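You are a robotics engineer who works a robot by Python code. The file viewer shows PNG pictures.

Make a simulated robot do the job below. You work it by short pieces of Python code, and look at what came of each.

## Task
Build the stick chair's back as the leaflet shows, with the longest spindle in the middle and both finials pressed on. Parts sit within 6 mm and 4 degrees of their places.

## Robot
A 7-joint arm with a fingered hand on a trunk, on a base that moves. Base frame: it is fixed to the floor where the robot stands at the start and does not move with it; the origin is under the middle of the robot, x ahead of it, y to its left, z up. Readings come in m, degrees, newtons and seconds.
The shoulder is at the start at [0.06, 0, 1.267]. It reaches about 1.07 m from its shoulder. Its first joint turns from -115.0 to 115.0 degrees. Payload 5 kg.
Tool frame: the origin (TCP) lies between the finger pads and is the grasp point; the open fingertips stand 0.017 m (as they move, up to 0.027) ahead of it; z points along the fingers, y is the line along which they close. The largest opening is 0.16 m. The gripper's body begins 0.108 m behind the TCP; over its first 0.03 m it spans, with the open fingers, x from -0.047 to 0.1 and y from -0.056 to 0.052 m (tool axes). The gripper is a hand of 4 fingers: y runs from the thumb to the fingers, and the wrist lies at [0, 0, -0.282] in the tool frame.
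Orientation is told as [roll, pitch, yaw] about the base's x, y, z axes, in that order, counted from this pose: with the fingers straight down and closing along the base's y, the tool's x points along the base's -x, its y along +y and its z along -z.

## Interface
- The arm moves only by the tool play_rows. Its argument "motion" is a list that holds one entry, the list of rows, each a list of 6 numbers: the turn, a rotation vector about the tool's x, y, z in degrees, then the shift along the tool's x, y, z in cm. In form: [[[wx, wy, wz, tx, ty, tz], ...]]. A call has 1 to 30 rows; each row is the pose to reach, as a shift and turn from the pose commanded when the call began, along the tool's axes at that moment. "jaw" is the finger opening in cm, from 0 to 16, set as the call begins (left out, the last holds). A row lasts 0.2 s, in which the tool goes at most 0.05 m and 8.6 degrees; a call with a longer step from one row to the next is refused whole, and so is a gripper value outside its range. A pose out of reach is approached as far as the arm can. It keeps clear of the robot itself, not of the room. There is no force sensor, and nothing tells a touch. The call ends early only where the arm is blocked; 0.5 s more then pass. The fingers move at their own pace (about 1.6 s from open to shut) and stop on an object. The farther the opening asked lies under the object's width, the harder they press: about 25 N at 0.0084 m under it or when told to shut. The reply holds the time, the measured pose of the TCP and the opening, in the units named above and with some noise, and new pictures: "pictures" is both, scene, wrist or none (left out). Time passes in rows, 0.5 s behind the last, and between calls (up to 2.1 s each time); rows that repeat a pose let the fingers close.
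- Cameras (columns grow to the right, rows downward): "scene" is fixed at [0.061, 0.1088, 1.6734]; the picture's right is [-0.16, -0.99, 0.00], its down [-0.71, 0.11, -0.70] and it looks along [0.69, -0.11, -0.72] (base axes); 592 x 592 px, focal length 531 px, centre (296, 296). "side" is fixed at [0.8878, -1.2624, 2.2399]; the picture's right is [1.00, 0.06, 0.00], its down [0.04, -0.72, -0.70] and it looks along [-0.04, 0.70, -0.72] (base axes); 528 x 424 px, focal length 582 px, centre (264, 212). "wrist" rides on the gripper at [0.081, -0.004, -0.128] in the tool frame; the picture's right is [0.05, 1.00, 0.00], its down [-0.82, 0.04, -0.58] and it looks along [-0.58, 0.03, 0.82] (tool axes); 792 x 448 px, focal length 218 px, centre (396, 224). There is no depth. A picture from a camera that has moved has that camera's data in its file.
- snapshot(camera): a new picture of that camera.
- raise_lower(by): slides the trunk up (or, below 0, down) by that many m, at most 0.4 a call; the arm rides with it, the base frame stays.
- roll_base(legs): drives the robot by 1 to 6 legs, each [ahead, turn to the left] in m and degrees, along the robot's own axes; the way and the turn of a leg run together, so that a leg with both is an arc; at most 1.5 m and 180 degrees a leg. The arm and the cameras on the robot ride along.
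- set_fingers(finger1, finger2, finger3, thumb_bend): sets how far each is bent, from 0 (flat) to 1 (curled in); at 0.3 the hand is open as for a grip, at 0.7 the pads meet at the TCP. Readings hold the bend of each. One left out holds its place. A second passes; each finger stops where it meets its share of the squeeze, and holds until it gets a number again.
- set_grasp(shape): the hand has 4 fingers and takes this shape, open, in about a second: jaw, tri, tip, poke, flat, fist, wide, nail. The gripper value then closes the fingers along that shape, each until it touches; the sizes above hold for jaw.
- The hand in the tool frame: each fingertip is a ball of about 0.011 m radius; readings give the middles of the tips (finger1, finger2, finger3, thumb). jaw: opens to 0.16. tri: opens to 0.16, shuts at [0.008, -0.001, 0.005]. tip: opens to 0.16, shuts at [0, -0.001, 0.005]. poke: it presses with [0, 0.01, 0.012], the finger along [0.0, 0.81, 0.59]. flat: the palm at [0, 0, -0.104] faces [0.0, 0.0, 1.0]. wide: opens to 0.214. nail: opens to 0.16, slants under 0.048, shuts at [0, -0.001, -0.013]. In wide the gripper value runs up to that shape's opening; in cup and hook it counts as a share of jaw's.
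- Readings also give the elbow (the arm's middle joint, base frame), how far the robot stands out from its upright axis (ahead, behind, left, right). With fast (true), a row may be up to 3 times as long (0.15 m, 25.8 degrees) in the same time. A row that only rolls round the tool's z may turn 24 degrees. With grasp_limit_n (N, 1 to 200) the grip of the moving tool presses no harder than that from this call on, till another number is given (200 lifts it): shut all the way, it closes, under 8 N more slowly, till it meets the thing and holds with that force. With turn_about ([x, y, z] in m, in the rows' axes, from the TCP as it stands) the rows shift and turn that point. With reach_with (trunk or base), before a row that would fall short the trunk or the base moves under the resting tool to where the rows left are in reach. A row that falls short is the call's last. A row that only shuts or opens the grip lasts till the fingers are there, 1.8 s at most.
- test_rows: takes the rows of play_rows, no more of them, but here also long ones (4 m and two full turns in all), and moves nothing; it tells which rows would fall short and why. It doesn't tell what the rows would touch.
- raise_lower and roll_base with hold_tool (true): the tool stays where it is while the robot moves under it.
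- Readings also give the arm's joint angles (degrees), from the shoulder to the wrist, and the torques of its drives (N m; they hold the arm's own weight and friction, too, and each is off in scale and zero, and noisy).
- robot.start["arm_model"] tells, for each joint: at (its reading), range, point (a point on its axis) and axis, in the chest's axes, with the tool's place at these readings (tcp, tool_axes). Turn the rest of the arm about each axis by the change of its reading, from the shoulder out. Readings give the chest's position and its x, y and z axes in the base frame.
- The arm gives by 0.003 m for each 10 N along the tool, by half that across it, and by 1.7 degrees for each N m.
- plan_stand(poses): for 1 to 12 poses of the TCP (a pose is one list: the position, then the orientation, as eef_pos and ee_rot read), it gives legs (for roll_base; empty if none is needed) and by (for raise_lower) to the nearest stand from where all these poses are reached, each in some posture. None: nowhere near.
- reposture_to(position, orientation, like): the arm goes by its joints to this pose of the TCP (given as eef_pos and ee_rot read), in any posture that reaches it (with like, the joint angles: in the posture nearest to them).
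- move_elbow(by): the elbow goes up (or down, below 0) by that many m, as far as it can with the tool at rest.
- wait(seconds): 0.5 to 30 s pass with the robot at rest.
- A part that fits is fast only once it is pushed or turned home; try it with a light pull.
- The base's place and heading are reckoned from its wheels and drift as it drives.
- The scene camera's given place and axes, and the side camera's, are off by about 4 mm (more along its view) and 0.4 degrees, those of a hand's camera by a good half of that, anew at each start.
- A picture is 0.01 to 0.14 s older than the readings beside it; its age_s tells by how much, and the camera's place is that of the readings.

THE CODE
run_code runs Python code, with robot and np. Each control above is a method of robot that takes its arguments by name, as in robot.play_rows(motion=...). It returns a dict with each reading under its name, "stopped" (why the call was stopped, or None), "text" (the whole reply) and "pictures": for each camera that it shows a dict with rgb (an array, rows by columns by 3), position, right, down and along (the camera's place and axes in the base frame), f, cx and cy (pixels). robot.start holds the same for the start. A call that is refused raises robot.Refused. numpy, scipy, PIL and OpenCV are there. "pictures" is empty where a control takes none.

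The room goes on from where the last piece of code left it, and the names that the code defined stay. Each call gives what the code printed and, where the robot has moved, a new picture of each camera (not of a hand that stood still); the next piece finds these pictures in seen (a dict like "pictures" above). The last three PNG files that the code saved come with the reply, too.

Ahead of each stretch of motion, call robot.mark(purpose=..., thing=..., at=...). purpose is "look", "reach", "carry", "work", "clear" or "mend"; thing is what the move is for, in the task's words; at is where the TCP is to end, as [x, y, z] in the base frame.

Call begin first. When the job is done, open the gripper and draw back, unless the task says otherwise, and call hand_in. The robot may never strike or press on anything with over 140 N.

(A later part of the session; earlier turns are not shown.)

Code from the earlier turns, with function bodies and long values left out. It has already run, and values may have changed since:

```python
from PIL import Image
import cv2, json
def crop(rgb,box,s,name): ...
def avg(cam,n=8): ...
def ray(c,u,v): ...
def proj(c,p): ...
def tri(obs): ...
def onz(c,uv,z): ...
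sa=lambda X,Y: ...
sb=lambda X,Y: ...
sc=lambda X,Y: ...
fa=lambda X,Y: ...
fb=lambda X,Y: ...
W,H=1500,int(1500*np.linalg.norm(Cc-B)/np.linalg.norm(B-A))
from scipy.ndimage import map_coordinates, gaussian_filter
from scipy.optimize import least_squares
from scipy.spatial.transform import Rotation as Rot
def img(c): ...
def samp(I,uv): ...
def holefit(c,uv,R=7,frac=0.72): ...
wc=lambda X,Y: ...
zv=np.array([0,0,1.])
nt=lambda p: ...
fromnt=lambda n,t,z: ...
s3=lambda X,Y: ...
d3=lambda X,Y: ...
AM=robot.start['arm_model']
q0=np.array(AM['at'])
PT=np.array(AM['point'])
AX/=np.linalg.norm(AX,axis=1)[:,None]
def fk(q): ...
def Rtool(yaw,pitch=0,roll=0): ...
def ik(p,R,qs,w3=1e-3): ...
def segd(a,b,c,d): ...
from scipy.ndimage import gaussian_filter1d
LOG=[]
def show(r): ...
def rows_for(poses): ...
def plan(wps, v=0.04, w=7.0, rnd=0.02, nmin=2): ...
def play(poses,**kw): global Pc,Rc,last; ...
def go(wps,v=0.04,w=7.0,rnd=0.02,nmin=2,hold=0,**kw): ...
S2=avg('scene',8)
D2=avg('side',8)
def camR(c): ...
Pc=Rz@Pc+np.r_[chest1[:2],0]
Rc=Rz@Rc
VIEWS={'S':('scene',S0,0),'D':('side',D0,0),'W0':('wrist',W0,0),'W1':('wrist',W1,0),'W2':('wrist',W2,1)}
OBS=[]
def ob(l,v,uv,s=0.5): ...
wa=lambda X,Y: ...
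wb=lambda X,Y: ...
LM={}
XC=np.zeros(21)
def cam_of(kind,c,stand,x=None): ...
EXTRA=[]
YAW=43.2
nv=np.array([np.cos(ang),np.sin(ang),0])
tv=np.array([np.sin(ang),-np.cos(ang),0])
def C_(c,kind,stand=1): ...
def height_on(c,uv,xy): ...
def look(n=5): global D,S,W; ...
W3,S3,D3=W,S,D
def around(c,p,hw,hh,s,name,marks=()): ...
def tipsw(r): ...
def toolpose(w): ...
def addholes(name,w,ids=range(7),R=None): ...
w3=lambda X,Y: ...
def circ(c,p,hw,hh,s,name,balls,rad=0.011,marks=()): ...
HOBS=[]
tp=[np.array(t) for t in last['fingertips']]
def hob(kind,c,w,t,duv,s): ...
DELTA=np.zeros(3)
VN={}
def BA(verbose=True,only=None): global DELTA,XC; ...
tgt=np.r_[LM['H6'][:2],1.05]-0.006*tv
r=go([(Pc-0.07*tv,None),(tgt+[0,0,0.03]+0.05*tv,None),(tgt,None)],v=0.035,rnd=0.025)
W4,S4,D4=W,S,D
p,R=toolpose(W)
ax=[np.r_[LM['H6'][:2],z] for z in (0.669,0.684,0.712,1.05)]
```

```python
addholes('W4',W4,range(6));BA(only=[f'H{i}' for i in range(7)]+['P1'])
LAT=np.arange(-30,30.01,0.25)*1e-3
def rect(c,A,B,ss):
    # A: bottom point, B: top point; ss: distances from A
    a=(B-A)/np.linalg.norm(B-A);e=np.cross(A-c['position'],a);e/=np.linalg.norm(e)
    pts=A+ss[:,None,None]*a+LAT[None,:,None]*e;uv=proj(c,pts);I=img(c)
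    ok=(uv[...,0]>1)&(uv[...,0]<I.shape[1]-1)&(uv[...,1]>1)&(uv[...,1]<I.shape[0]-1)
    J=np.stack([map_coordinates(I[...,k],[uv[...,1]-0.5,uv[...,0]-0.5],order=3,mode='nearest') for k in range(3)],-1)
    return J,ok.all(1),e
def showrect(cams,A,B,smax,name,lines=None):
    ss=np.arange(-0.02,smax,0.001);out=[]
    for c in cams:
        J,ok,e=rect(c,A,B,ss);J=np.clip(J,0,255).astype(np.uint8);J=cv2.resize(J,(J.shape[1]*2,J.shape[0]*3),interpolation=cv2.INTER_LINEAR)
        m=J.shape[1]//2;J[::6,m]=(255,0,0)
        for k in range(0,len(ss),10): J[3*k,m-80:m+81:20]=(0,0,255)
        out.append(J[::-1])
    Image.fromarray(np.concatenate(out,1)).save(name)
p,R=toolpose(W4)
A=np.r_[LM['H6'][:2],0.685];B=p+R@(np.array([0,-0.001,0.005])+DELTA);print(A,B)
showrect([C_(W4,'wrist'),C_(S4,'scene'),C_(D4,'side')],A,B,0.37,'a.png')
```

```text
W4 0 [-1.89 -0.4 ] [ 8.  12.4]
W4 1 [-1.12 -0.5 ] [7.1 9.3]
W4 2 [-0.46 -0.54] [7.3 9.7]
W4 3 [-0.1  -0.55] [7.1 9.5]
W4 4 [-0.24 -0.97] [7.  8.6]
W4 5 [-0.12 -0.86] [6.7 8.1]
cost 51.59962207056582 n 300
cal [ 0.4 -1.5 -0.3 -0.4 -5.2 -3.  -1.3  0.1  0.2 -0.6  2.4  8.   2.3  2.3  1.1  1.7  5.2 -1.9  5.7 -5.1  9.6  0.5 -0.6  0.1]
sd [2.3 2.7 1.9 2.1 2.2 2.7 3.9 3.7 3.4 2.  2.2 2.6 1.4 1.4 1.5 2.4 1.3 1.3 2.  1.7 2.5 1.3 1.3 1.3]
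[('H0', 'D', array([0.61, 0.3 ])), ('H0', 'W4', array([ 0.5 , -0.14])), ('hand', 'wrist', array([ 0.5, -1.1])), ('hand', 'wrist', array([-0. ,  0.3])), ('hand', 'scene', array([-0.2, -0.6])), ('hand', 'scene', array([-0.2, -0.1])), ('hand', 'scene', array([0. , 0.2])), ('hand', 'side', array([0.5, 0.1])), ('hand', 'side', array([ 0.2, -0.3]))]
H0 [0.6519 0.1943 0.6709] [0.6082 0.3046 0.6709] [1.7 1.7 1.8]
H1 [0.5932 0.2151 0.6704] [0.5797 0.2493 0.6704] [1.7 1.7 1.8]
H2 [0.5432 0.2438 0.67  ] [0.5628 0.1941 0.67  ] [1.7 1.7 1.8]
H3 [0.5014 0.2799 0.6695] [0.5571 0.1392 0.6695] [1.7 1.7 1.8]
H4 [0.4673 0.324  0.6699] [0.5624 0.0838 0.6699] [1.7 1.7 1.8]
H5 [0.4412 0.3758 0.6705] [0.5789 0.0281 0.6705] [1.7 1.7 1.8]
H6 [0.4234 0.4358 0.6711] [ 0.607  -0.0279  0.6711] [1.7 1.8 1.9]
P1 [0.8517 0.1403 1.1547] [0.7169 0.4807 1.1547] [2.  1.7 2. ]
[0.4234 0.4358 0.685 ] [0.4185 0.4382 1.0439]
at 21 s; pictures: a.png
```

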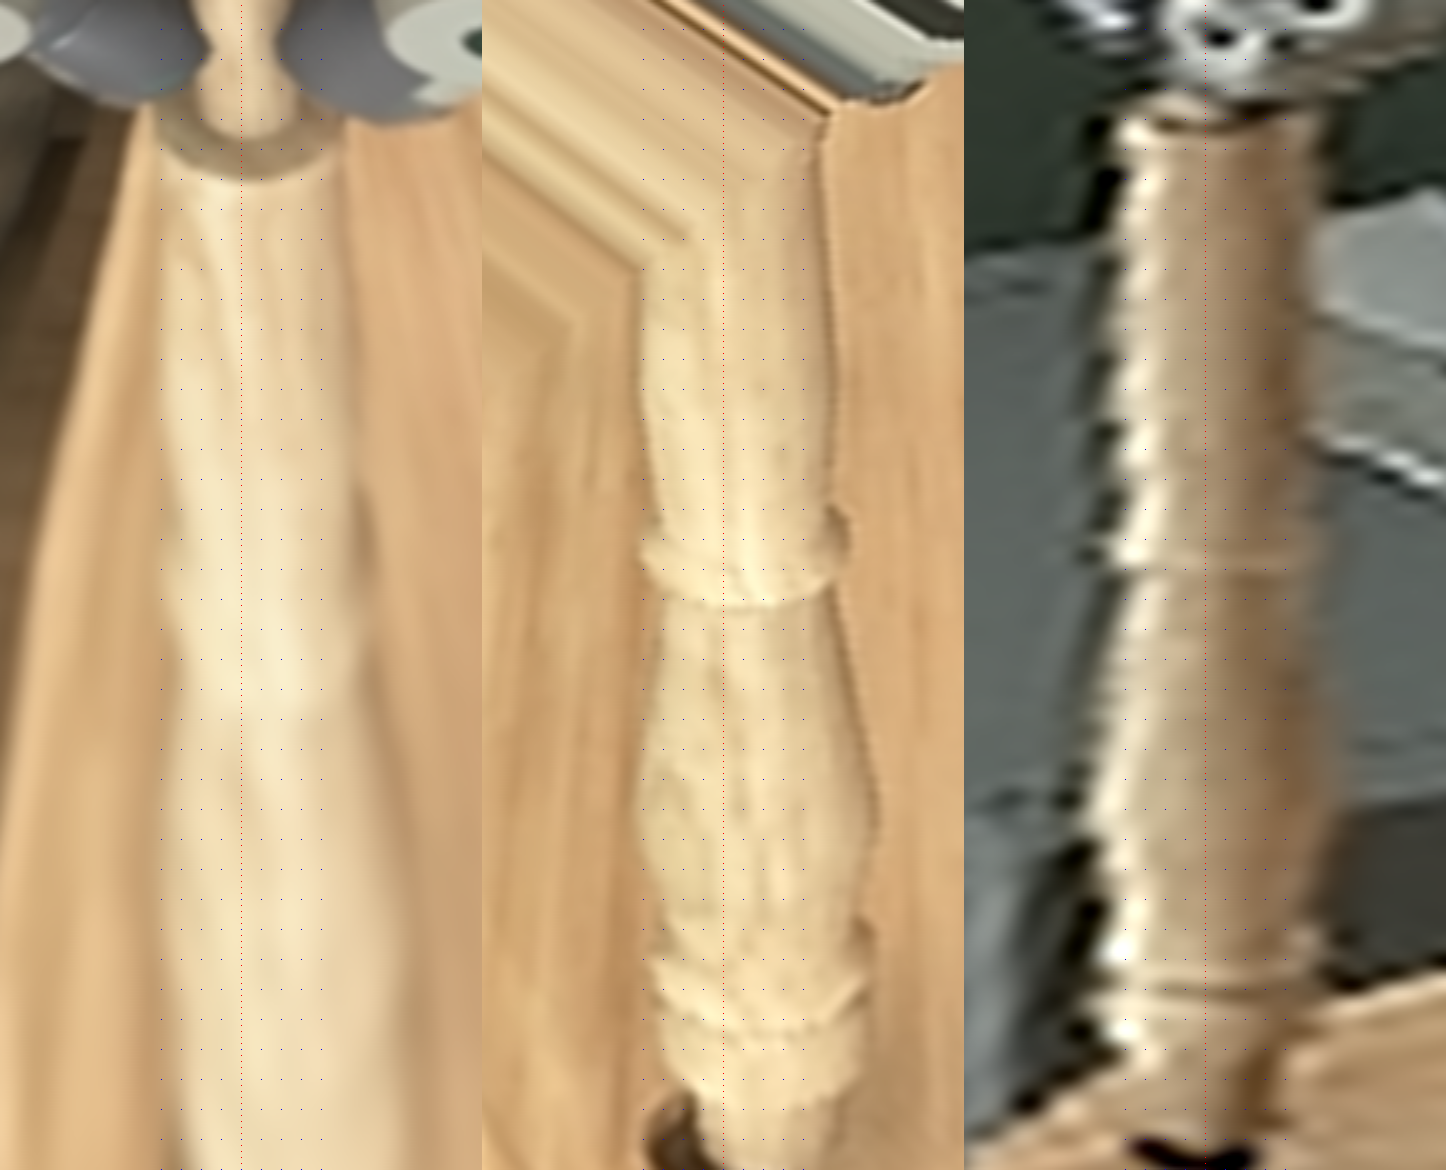

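```python
PROF={'post':([0,0.024,0.03,0.06,0.095,0.13,0.17,0.185,0.2,0.25,0.32],[9,9,13,13,15,13,10.5,12.5,11,12.3,11.5])}
def edgefit(c,A,B,prof,s0,s1,rng=14):
    ss=np.arange(s0,s1,0.002);J,ok,e=rect(c,A,B,ss)
    Lab=cv2.cvtColor(np.clip(J,0,255).astype(np.float32)/255,cv2.COLOR_RGB2Lab)*np.array([1,2.5,1.5],np.float32)
    G=np.linalg.norm(gaussian_filter1d(gaussian_filter1d(Lab,2.0,axis=1,order=1),1.0,axis=0),axis=2)
    G=G/(G+np.percentile(G[ok],85) if ok.any() else 1)
    rr=np.interp(ss,*prof);n=len(LAT);c0=n//2;mm=np.arange(-4*rng,4*rng+1)
    Sy=np.zeros((len(ss),len(mm)))
    for i in range(len(ss)):
        if not ok[i]: continue
        ks=np.arange(int(4*(rr[i]-1.5)),int(4*(rr[i]+1.5))+1)
        l=np.clip(c0+mm[:,None]-ks,0,n-1);r_=np.clip(c0+mm[:,None]+ks,0,n-1)
        Sy[i]=np.sqrt(G[i][l]*G[i][r_]).max(1)
    L=np.linalg.norm(B-A);best=(-1,0,0);f=ss/L;ar=np.arange(len(ss))
    for b in range(-16,17):
        k=np.clip(np.rint(mm[:,None]*(1-f)+b*f).astype(int)+4*rng,0,len(mm)-1);sc_=Sy[ar,k].sum(1)*(1-0.00015*b*b);j=sc_.argmax()
        if sc_[j]>best[0]:best=(sc_[j],mm[j]/4,b/4)
    return best[1]*1e-3,best[2]*1e-3,e,best[0]/max(1,ok.sum()),ok.mean()
def axisfit(cams,A,B,prof,s0=0.02,s1=0.30,wts=None,rng=14):
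    Ma=[];ya=[];Mb=[[1,0],[0,1]];yb=[0,0]
    for j,c in enumerate(cams):
        a,b,e,q,okf=edgefit(c,A,B,prof,s0,s1,rng);w=1 if wts is None else wts[j]
        print('  cam',j,'tip %.1f top %.1f'%(a*1e3,b*1e3),'e(n,t)',nt(e)[:2].round(2),'q %.2f ok %.2f'%(q,okf))
        Ma.append(w*e[:2]);ya.append(w*a);Mb.append(w*e[:2]);yb.append(w*b)
    da=np.linalg.lstsq(np.array(Ma+[[0.03,0],[0,0.03]]),np.array(ya+[0,0]),rcond=None)[0];db=np.linalg.lstsq(np.array(Mb,float),np.array(yb),rcond=None)[0]
    return A+np.r_[da,0],B+np.r_[db,0]
cams=[C_(W4,'wrist'),C_(S4,'scene'),C_(D4,'side')]
A1,B1=axisfit(cams,A,B,PROF['post']);print(nt(A1-LM['H6']),nt(B1-LM['H6']))
A1,B1=axisfit(cams,A1,B1,PROF['post']);print(nt(A1-LM['H6']),nt(B1-LM['H6']))
showrect(cams,A1,B1,0.37,'a.png')
```

```text
cam 0 tip 5.8 top -0.2 e(n,t) [0.05 1.  ] q 0.57 ok 1.00
  cam 1 tip 5.2 top 0.8 e(n,t) [0.03 1.  ] q 0.66 ok 0.77
  cam 2 tip 0.8 top 1.0 e(n,t) [0.89 0.45] q 0.58 ok 1.00
[-0.002   0.0056  0.0139] [-0.0015 -0.0049  0.3728]
  cam 0 tip 0.5 top -0.5 e(n,t) [0.07 1.  ] q 0.58 ok 1.00
  cam 1 tip -0.2 top 0.2 e(n,t) [0.05 1.  ] q 0.66 ok 0.79
  cam 2 tip 0.0 top 0.8 e(n,t) [0.89 0.45] q 0.59 ok 1.00
[-0.002   0.0057  0.0139] [-0.0011 -0.0049  0.3728]
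at 21 s; pictures: a.png
```

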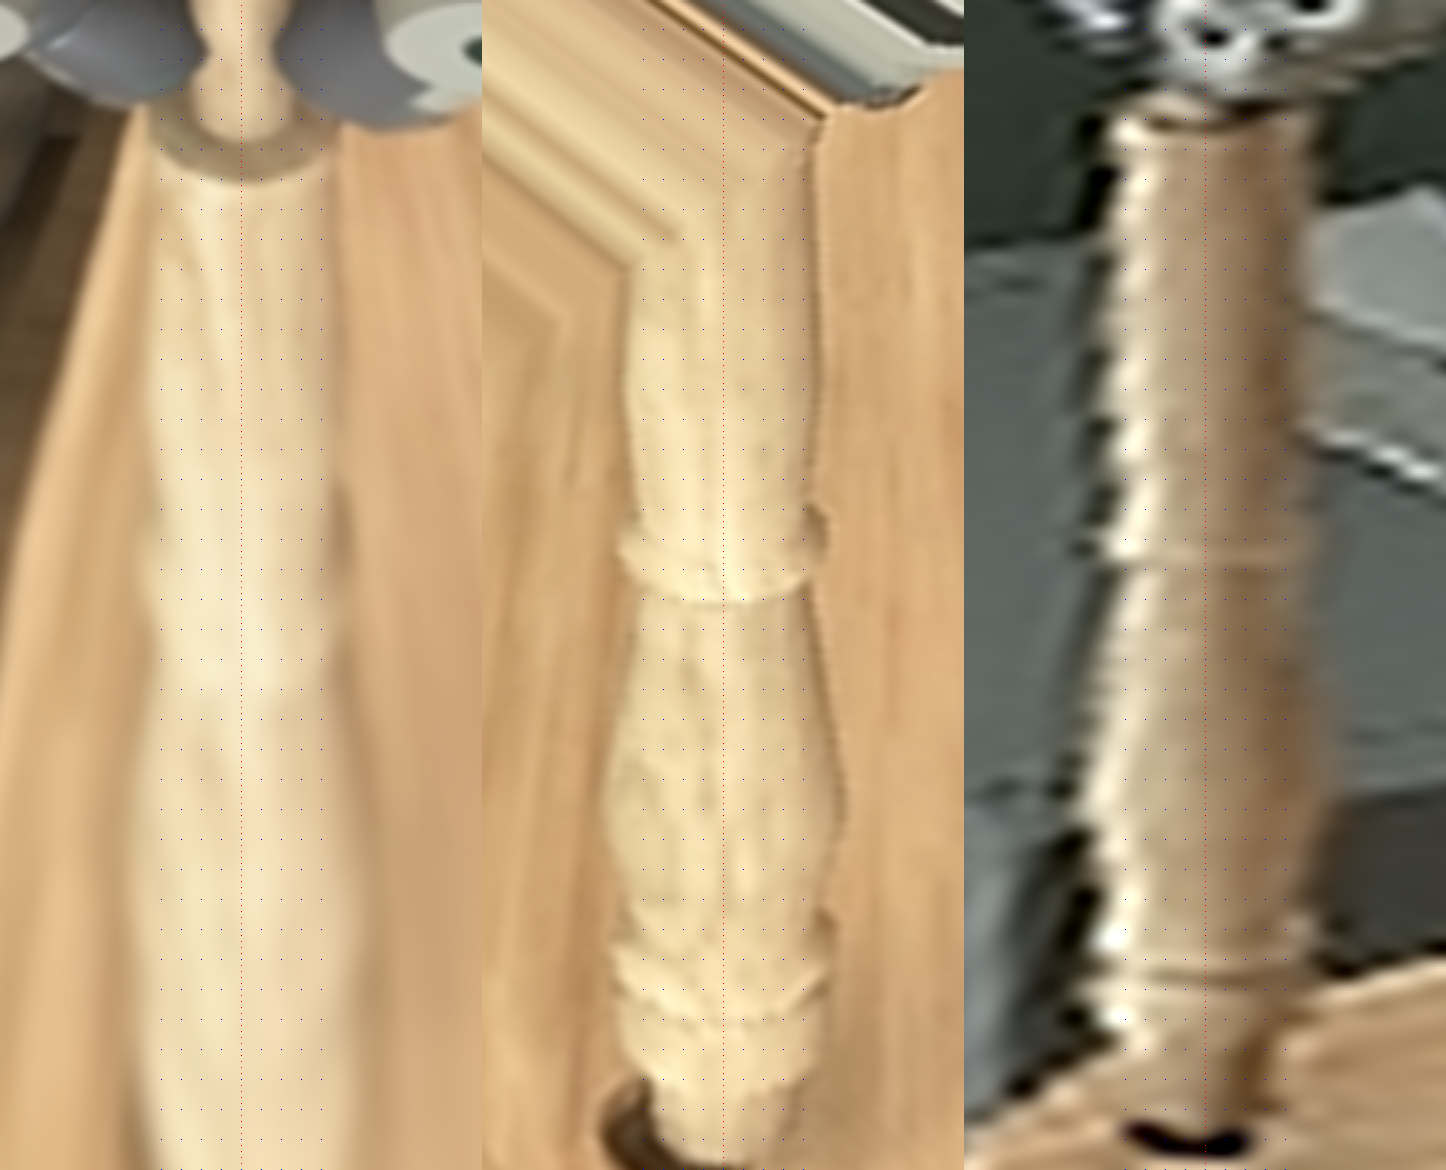

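```python
def align(A1,B1,H,dz,gain=1.0):
    a=(B1-A1)/np.linalg.norm(B1-A1);w=np.cross(a,zv)*gain;Q=Rot.from_rotvec(w).as_matrix()
    A2=B1+Q@(A1-B1);d=np.r_[(H-A2)[:2],dz]
    return B1+Q@(Pc-B1)+d,Q@Rc,A2+d,B1+d
p,R,A,B=align(A1,B1,LM['H6'],-0.012)
go([(p,R)],v=0.01,nmin=3)
look();cams=[C_(W,'wrist'),C_(S,'scene'),C_(D,'side')]
A1,B1=axisfit(cams,A,B,PROF['post']);print(nt(A1-LM['H6']),nt(B1-LM['H6']))
showrect(cams,A1,B1,0.37,'a.png')
around(cams[1],LM['H6']+[0,0,0.02],40,28,14,'b.png',[LM['H6'],A1])
```

```text
{'stopped': None, 'clock': 22.2, 'eef_pos': [0.4242, 0.4356, 1.0373], 'ee_rot': [1.7, 0.0, 43.5], 'opening': 0.0082, 'joint angles': [-15.5, 45.2, 17.0, 81.9, -30.6, 62.9, -52.5], 'chest position': [0.3908, -0.2611, 1.2673]}
  cmd [0.4256 0.4374 1.038 ] meas-cmd mm [-1.4 -1.8 -0.7]
  cam 0 tip 1.0 top -0.8 e(n,t) [0.08 1.  ] q 0.56 ok 1.00
  cam 1 tip 1.2 top -0.8 e(n,t) [-0.  1.] q 0.66 ok 0.83
  cam 2 tip 2.0 top 0.2 e(n,t) [0.89 0.46] q 0.59 ok 1.00
[0.0017 0.0011 0.0017] [ 0.0002 -0.0005  0.3608]
b.png origin 30 541 scale 14
at 22 s; pictures: scene, wrist, side, a.png, b.png
```

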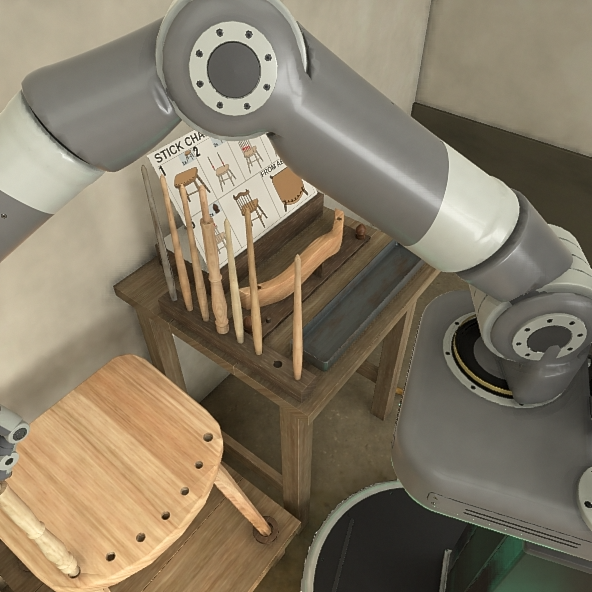

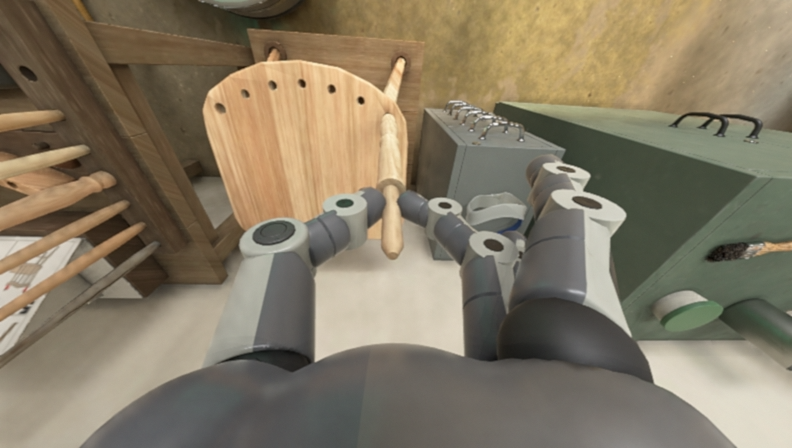

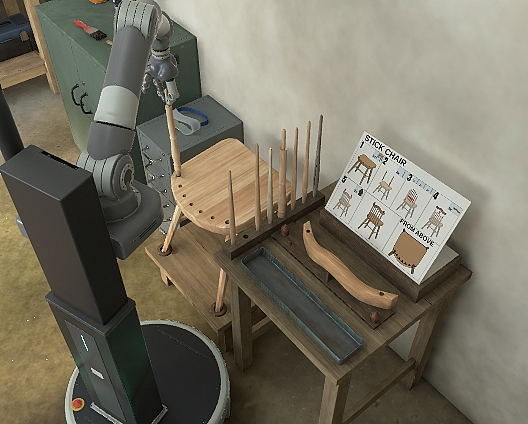

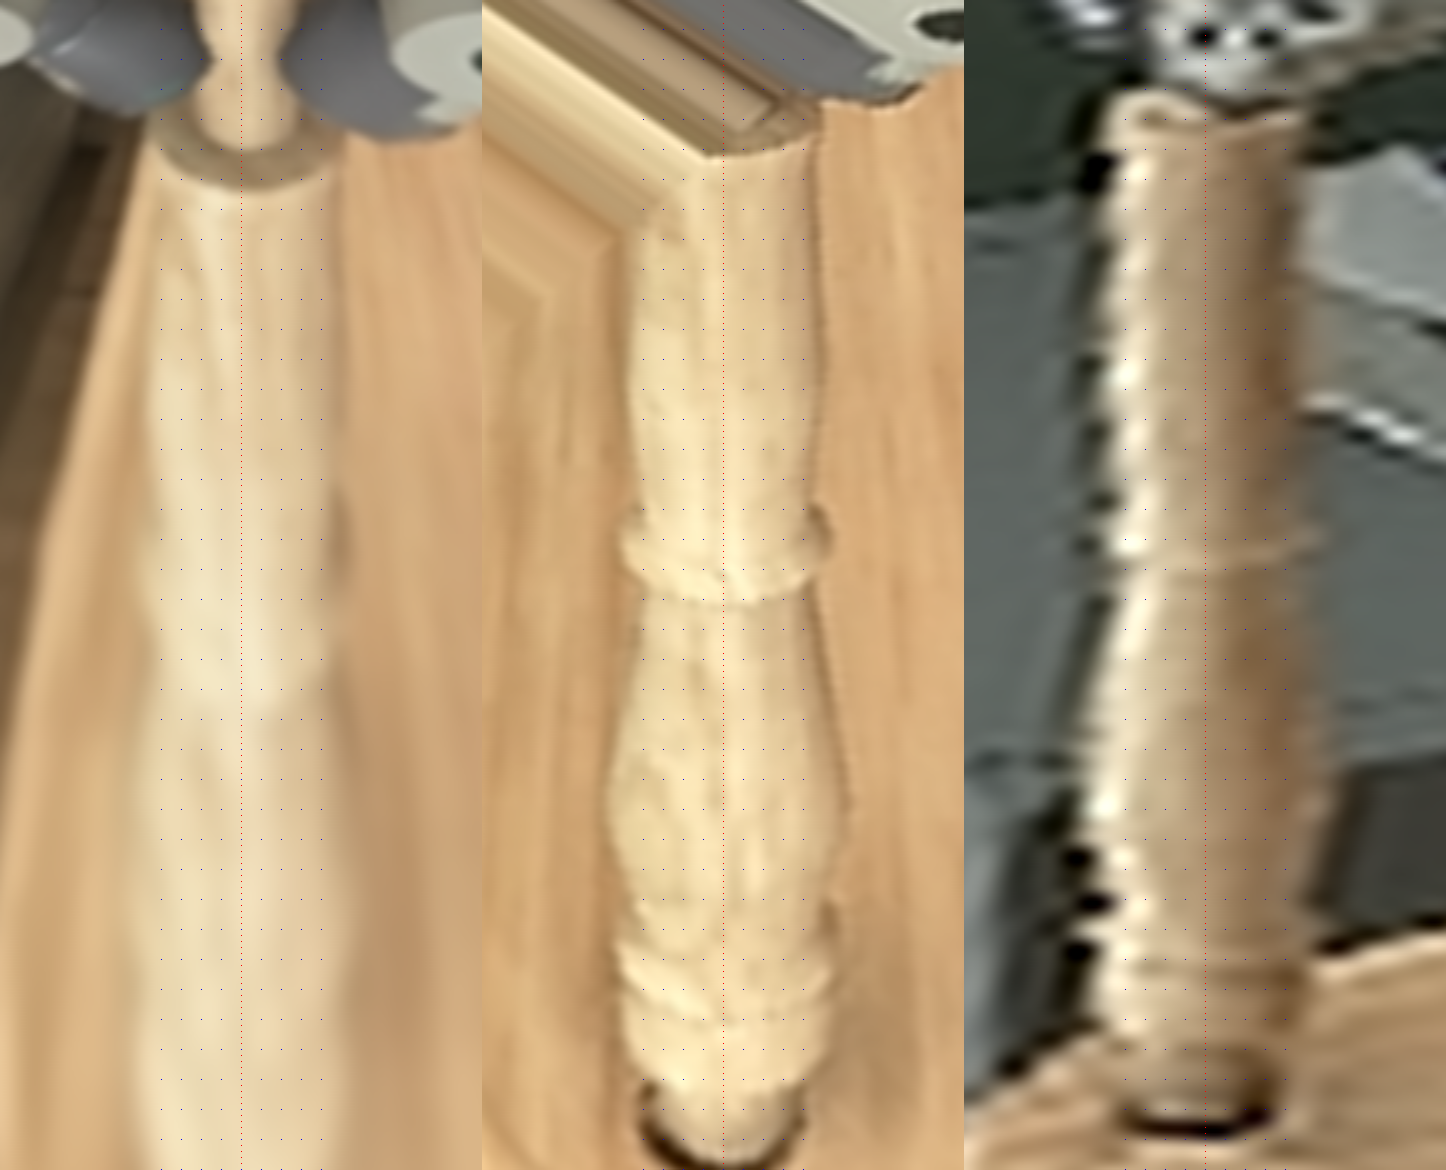

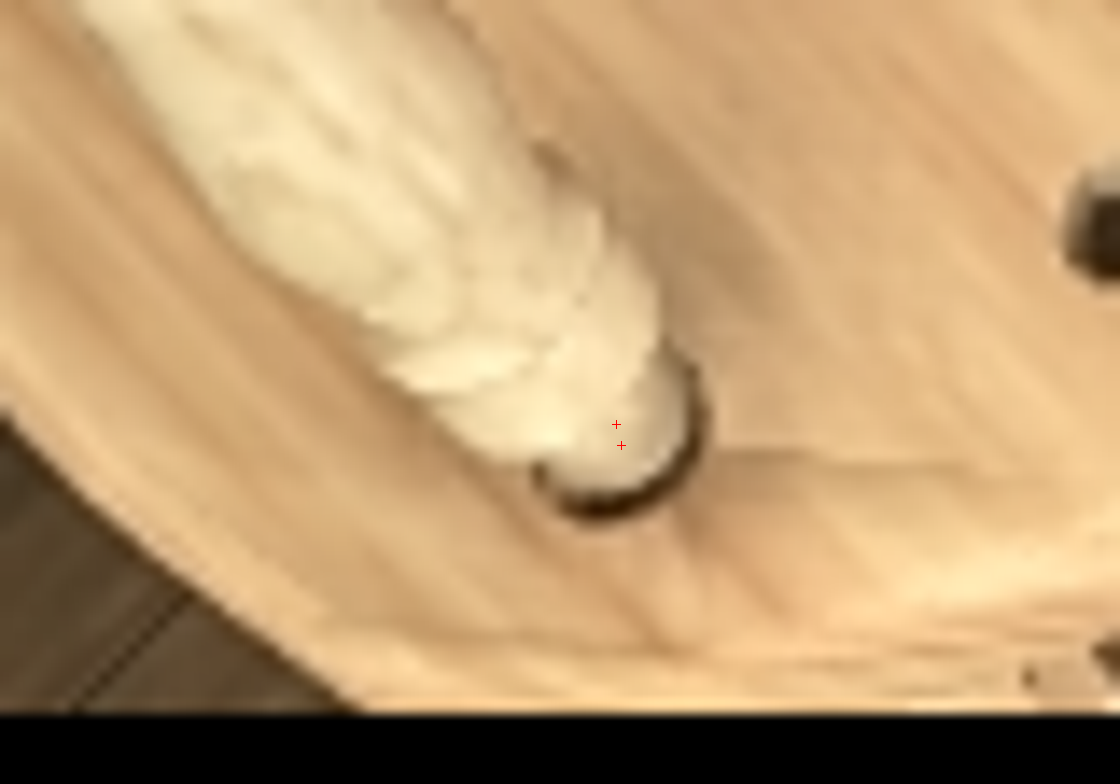

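```python
d=-0.001*nv-0.0007*tv
ps=[(Pc+d+[0,0,-0.002],Rc)]+[(Pc+d+[0,0,-z],Rc) for z in (0.006,0.011,0.017,0.023,0.028,0.032)]
r=play(ps);print(r['joint torques'],r['fingertips'])
look();cams=[C_(W,'wrist'),C_(S,'scene'),C_(D,'side')]
H=LM['H6'];A=H+[0,0,-0.028];B=H+[0,0,0.33]
print(toolpose(W)[0]-Pc)
showrect(cams,A,B,0.42,'a.png')
around(cams[1],LM['H6']+[0,0,0.02],40,28,14,'b.png',[LM['H6']])
```

```text
{'stopped': None, 'clock': 24.1, 'eef_pos': [0.4146, 0.4317, 1.0125], 'ee_rot': [1.8, 0.1, 43.5], 'opening': 0.0053, 'joint angles': [-16.1, 47.1, 16.8, 82.8, -30.2, 59.7, -50.6], 'chest position': [0.3901, -0.2635, 1.2667]}
  cmd [0.4244 0.4372 1.006 ] meas-cmd mm [-9.8 -5.5  6.5]
[7.17, -22.95, -4.12, -11.68, -2.46, -2.21, -0.14] [[0.0299, 0.1118, -0.005], [0.0015, 0.0064, 0.0038], [-0.0303, 0.1112, -0.0052], [0.0, -0.0107, 0.0011]]
[-0.0096 -0.0033  0.0053]
b.png origin 30 541 scale 14
at 24 s; pictures: scene, wrist, side, a.png, b.png
```

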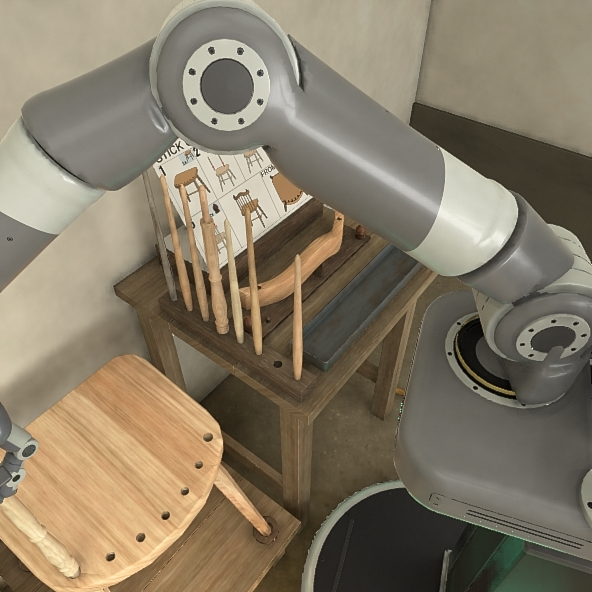

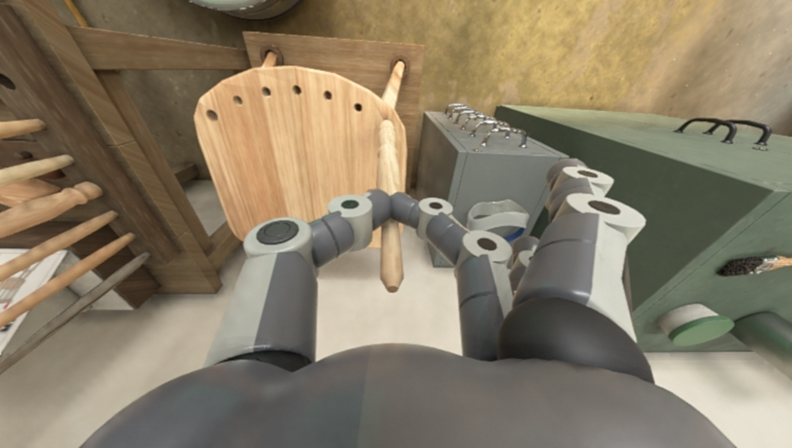

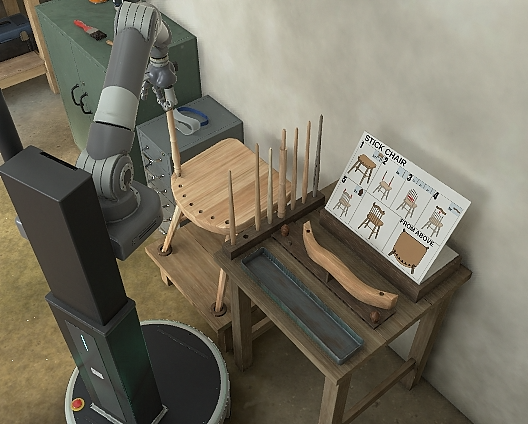

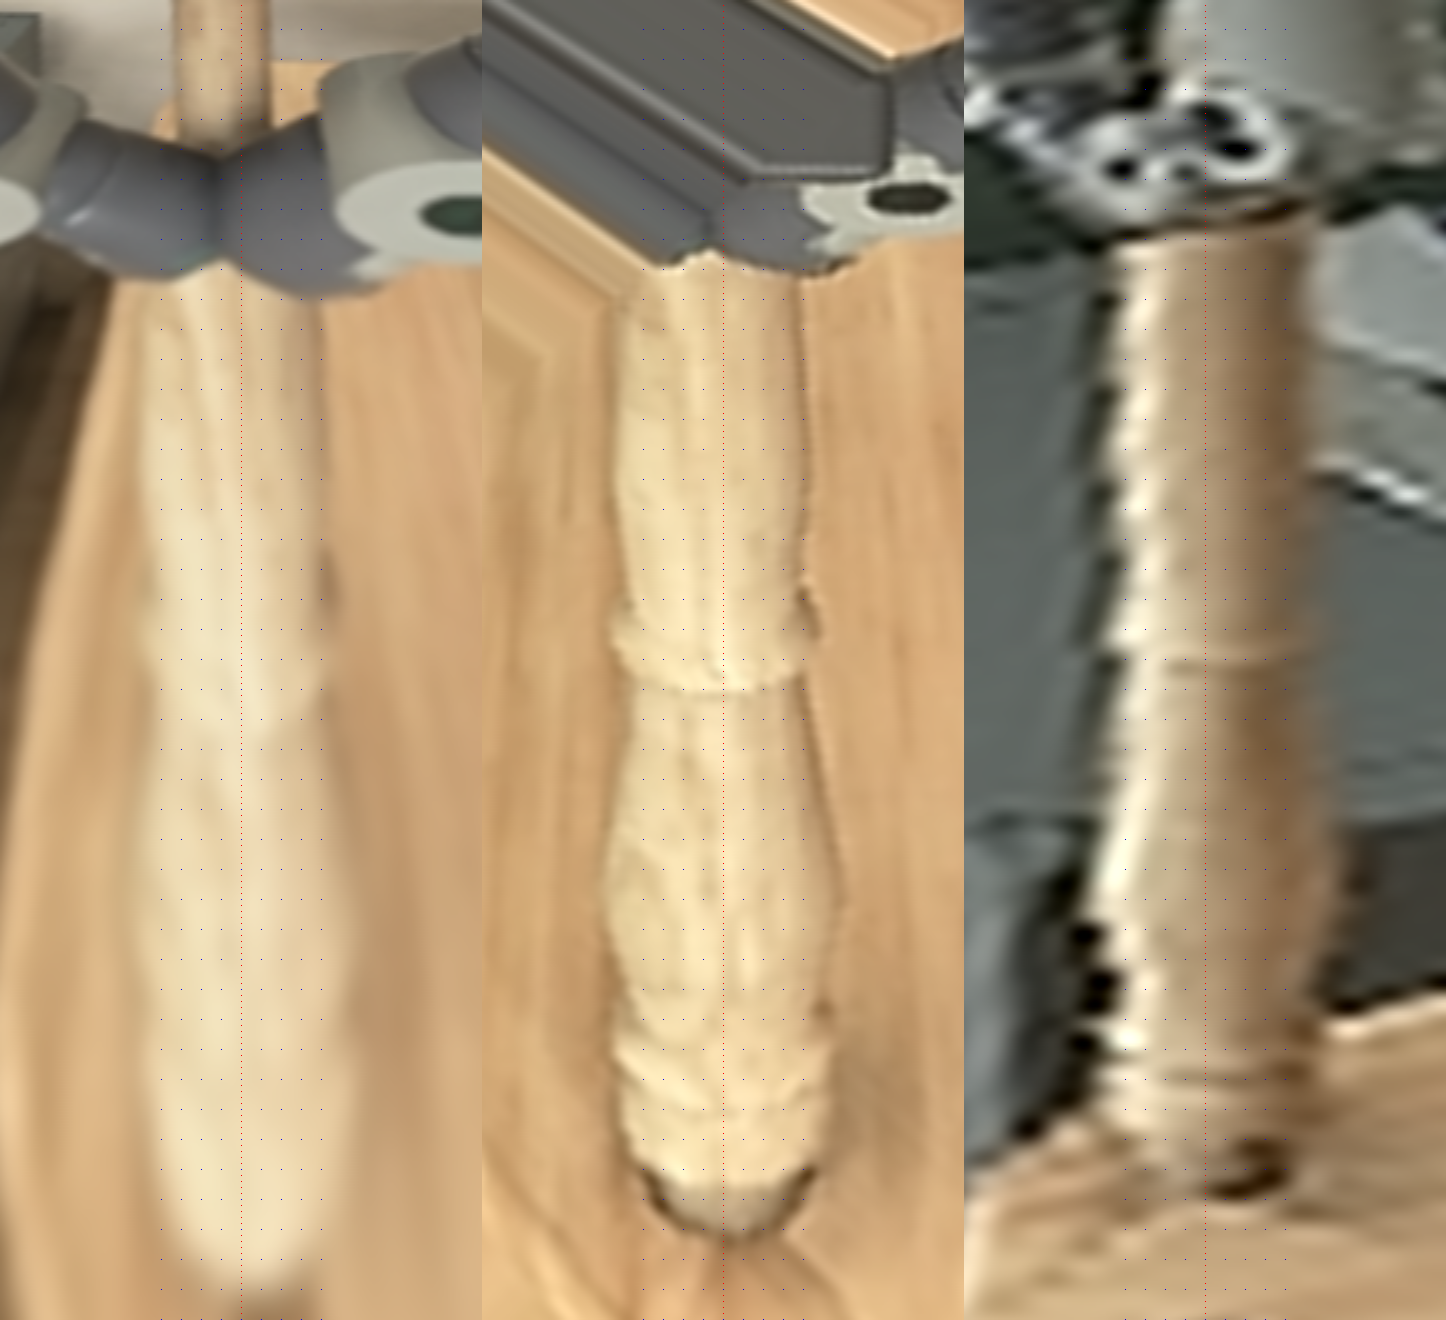

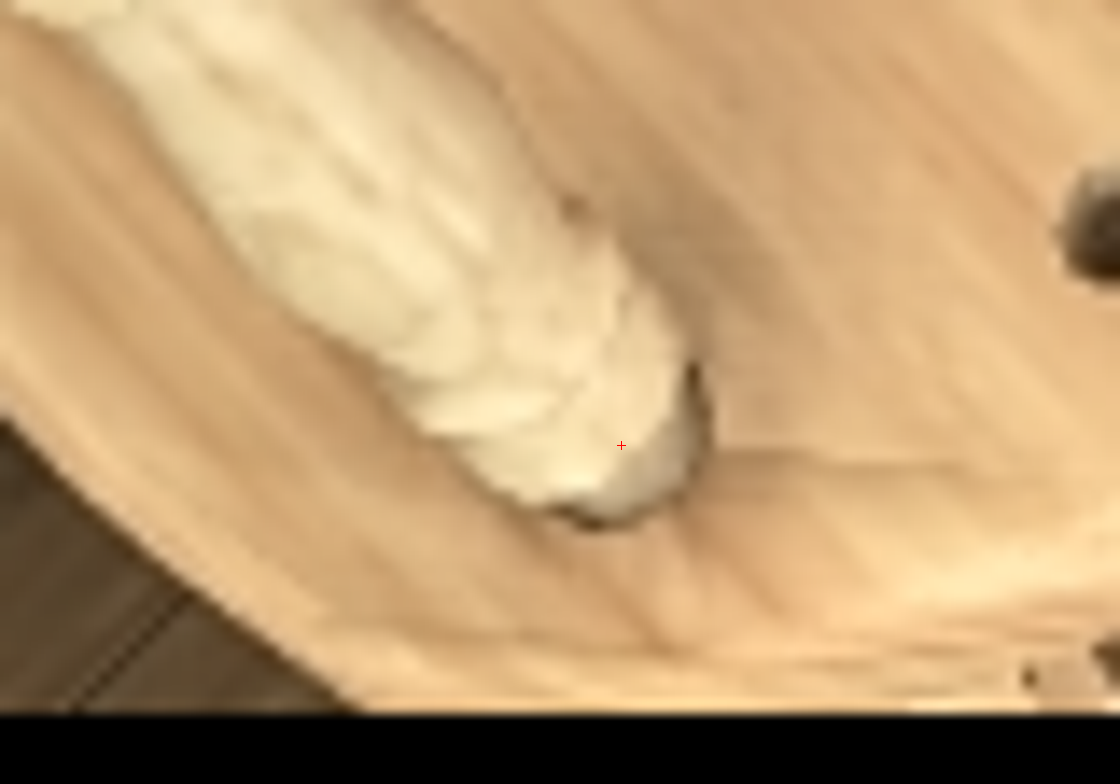

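```python
def jac(q):
    R=np.eye(3);t=np.zeros(3);P_=[];A_=[]
    for i in range(7):
        P_.append(R@PT[i]+t);A_.append(R@AX[i])
        Ri=Rot.from_rotvec(AX[i]*np.radians(q[i]-q0[i])).as_matrix();t=t+R@(PT[i]-Ri@PT[i]);R=R@Ri
    p=R@np.array(AM['tcp'])+t
    return np.array([np.cross(a,p-x) for a,x in zip(A_,P_)])
def force(r,r0):
    Rb=np.array(r['chest axes']).T;J=jac(np.array(r['joint angles']));dt=np.array(r['joint torques'])-np.array(r0['joint torques'])
    F,res,_,_=np.linalg.lstsq(J,-dt,rcond=None);return nt(Rb@F).round(1),(J@F+dt).round(1)
for l in LOG[-4:]: print(l[2]['joint angles'],l[2]['joint torques'])
print(force(LOG[-1][2],LOG[-2][2]),force(LOG[-2][2],LOG[-3][2]))
A1,B1=axisfit(cams,H+[0,0,-0.008],H+[0,0,0.33],PROF['post'],s0=0.04,s1=0.29);print(nt(A1-H),nt(B1-H))
p,R=toolpose(W);print('hand',nt(p-H))
around(cams[0],p,80,100,6,'a.png');around(cams[2],p,35,35,14,'b.png');around(cams[1],p,60,60,8,'c.png')
```

```text
[29.0, 2.7, 4.1, 123.1, -17.5, 63.6, -113.0] [0.13, -13.2, 0.41, -12.11, -0.13, 0.26, -0.12]
[-17.1, 45.5, 16.3, 79.1, -32.1, 67.4, -53.3] [0.62, -29.46, 3.3, -11.44, 0.05, 0.03, -0.01]
[-15.5, 45.2, 17.0, 81.9, -30.6, 62.9, -52.5] [-0.09, -28.98, 2.96, -11.34, 0.0, -0.05, -0.07]
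[-16.1, 47.1, 16.8, 82.8, -30.2, 59.7, -50.6] [7.17, -22.95, -4.12, -11.68, -2.46, -2.21, -0.14]
(array([-13.3,  -1.3,  13.5]), array([ 0.5,  0.1,  0.4, -0.1,  0.1,  0.1, -0.1])) (array([-0.1,  0.6,  1. ]), array([-0.5, -0.1, -0.5, -0. , -0.1,  0. , -0.1]))
  cam 0 tip 0.5 top -1.0 e(n,t) [0.04 1.  ] q 0.57 ok 1.00
  cam 1 tip 0.2 top -1.5 e(n,t) [-0.  1.] q 0.67 ok 0.89
  cam 2 tip 1.8 top 0.5 e(n,t) [0.89 0.46] q 0.59 ok 1.00
[ 0.0018  0.0003 -0.008 ] [ 0.0004 -0.0008  0.33  ]
hand [-0.0076 -0.0045  0.3402]
a.png origin 314 110 scale 6
b.png origin 130 70 scale 14
c.png origin -64 432 scale 8
at 24 s; pictures: a.png, b.png, c.png
```

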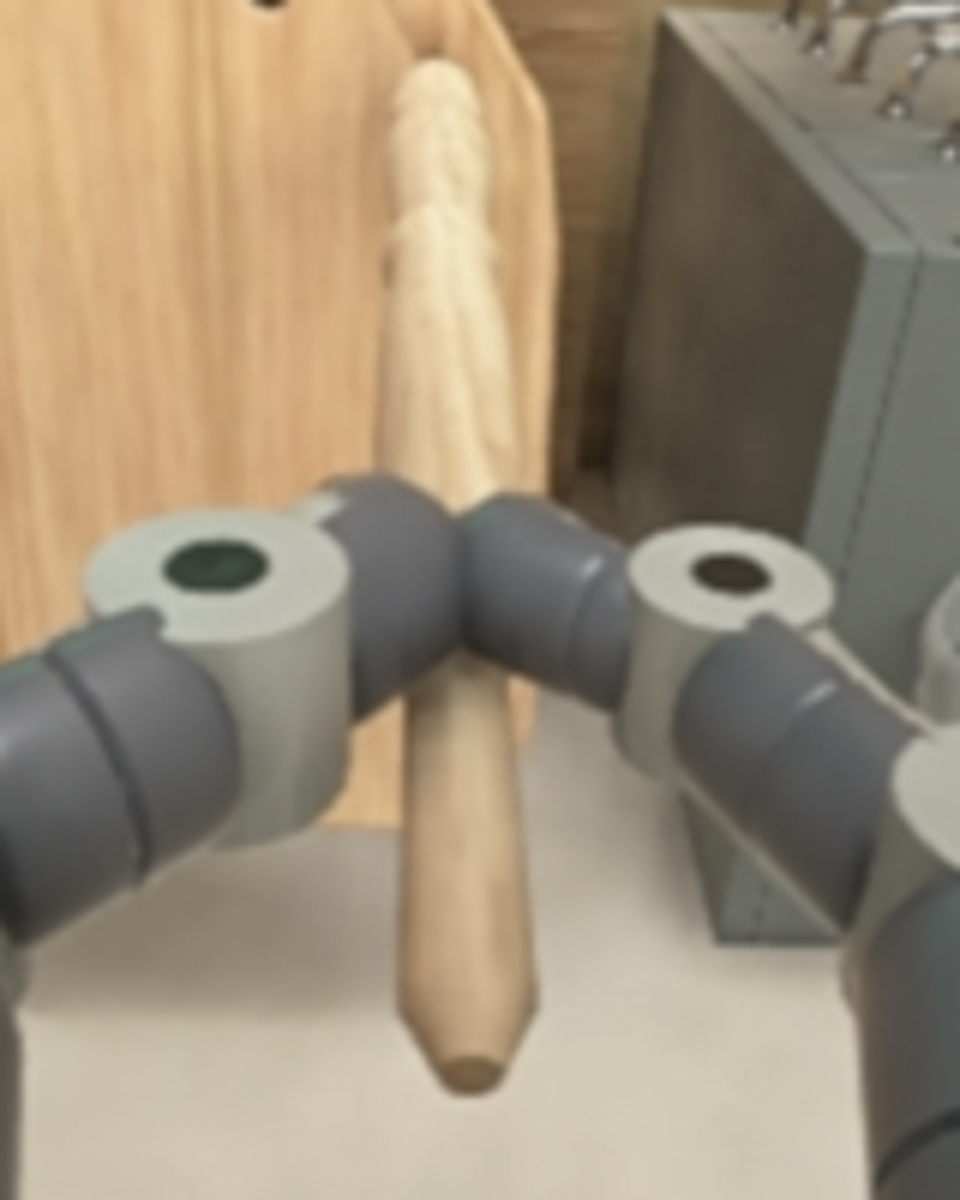

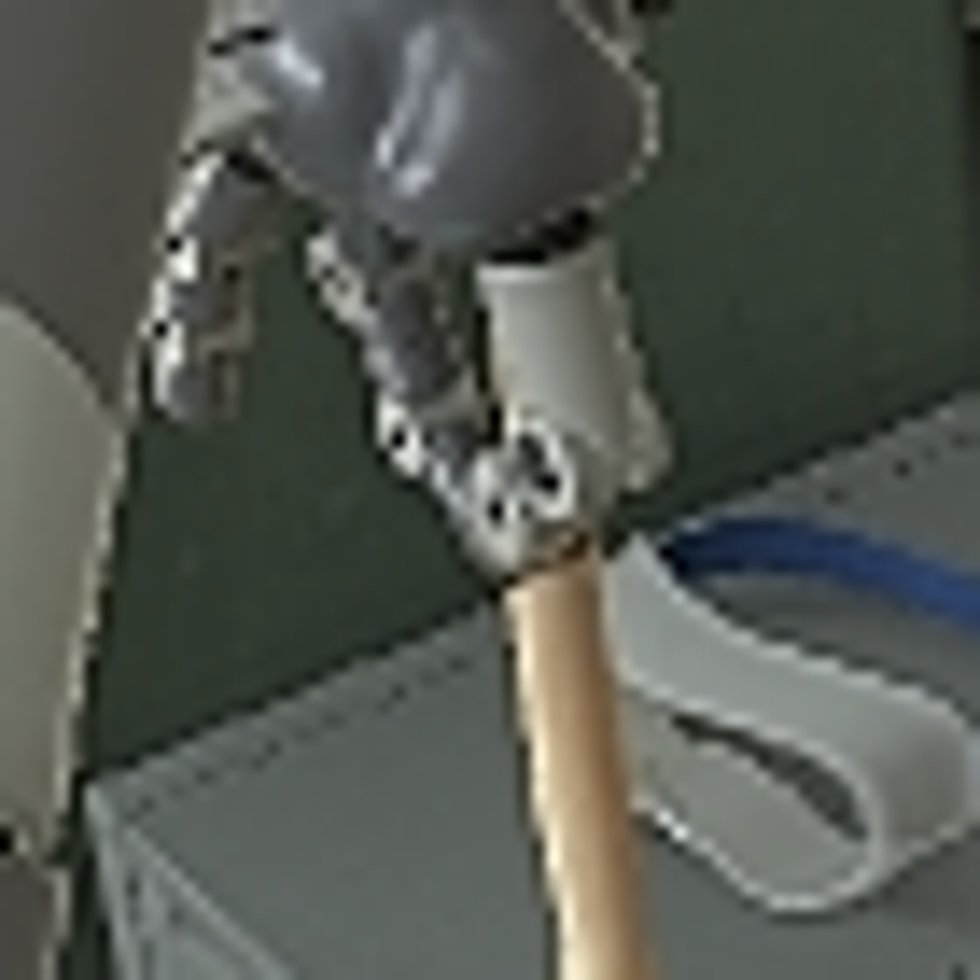

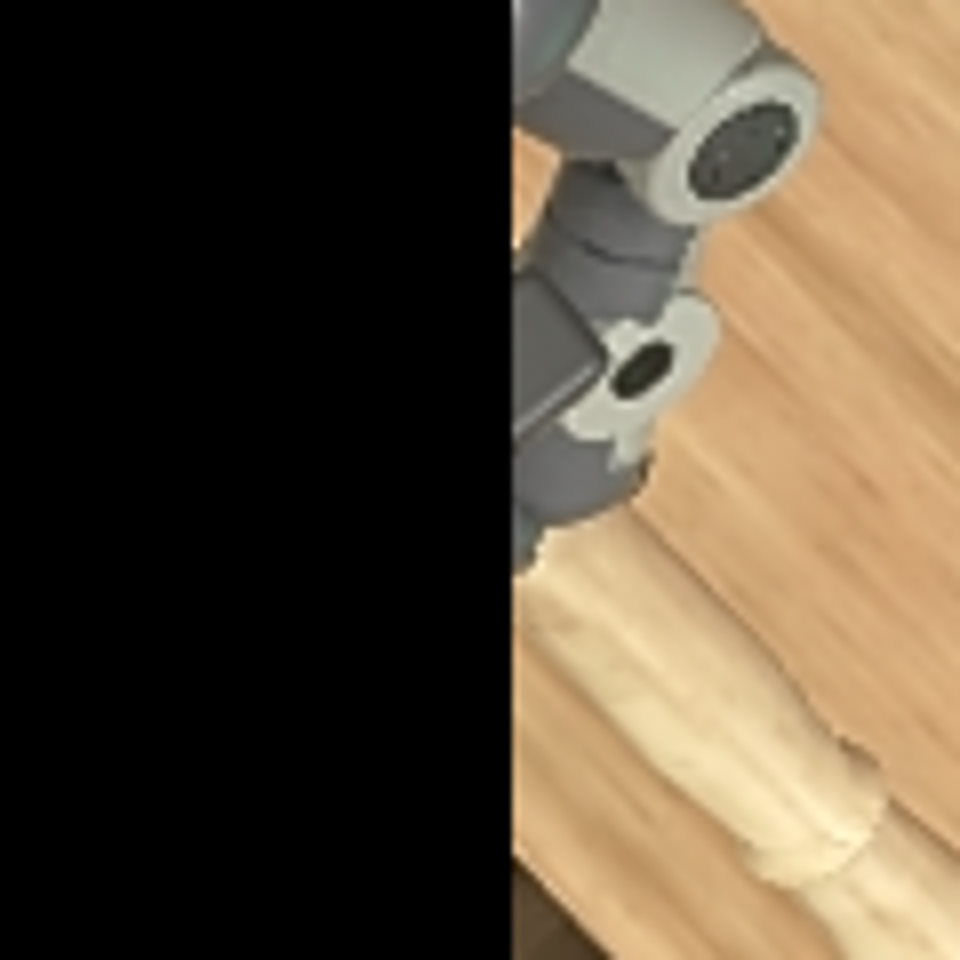

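```python
robot.mark(purpose='work',thing='first post',at=[H[0],H[1],0.947])
r0=play([(Pc,Rc)]*2,jaw=6);print(r0['joint torques'],r0['fingertips'])
OFF=np.array([0.0014,0.0012,0])
r=go([(np.r_[H[:2],0.972]+OFF,Rtool(YAW))],v=0.012);r1=r;print(r['joint torques'],force(r,r0))
r=play([(Pc+[0,0,-z],Rc) for z in (0.004,0.008,0.012)]);print(r['joint torques'],force(r,r1))
look();cams=[C_(W,'wrist'),C_(S,'scene'),C_(D,'side')]
showrect(cams,H+[0,0,-0.028],H+[0,0,0.33],0.42,'a.png')
around(cams[1],LM['H6']+[0,0,0.02],40,28,14,'b.png',[LM['H6']])
```

```text
{'stopped': None, 'clock': 25.4, 'eef_pos': [0.4233, 0.4352, 1.0057], 'ee_rot': [1.7, 0.0, 43.5], 'opening': 0.0603, 'joint angles': [-15.8, 47.7, 16.6, 82.5, -30.3, 59.2, -50.7], 'chest position': [0.3903, -0.2624, 1.267]}
  cmd [0.4244 0.4372 1.006 ] meas-cmd mm [-1.1 -2.  -0.3]
[0.05, -28.66, 2.91, -10.68, -0.08, 0.0, -0.14] [[0.0299, 0.1244, -0.0146], [-0.0001, 0.0413, 0.0067], [-0.0298, 0.1248, -0.0152], [0.0004, -0.0426, 0.0043]]
{'stopped': None, 'clock': 26.7, 'eef_pos': [0.424, 0.4365, 0.9726], 'ee_rot': [0.1, -0.1, 43.4], 'opening': 0.0603, 'joint angles': [-17.2, 51.3, 15.3, 81.0, -31.2, 58.0, -49.3], 'chest position': [0.3902, -0.2621, 1.267]}
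  cmd [0.4248 0.437  0.972 ] meas-cmd mm [-0.8 -0.5  0.6]
[0.45, -29.06, 2.77, -10.36, -0.06, 0.02, -0.04] (array([ 0.4, -1. , -1. ]), array([ 0.1, -0.1,  0.1,  0.1,  0.1, -0.2,  0.1]))
{'stopped': None, 'clock': 27.5, 'eef_pos': [0.4239, 0.4342, 0.9595], 'ee_rot': [0.0, -0.1, 43.4], 'opening': 0.0603, 'joint angles': [-17.3, 52.4, 15.1, 81.2, -31.1, 56.5, -48.5], 'chest position': [0.3903, -0.2622, 1.267]}
  cmd [0.4248 0.437  0.96  ] meas-cmd mm [-0.9 -2.8 -0.5]
[0.29, -30.05, 2.98, -10.22, 0.0, 0.02, -0.07] (array([ 0.9, -0.6, -1.9]), array([-0. , -0.1, -0. ,  0.2, -0. , -0.3, -0. ]))
b.png origin 30 541 scale 14
at 28 s; pictures: scene, wrist, side, a.png, b.png
```

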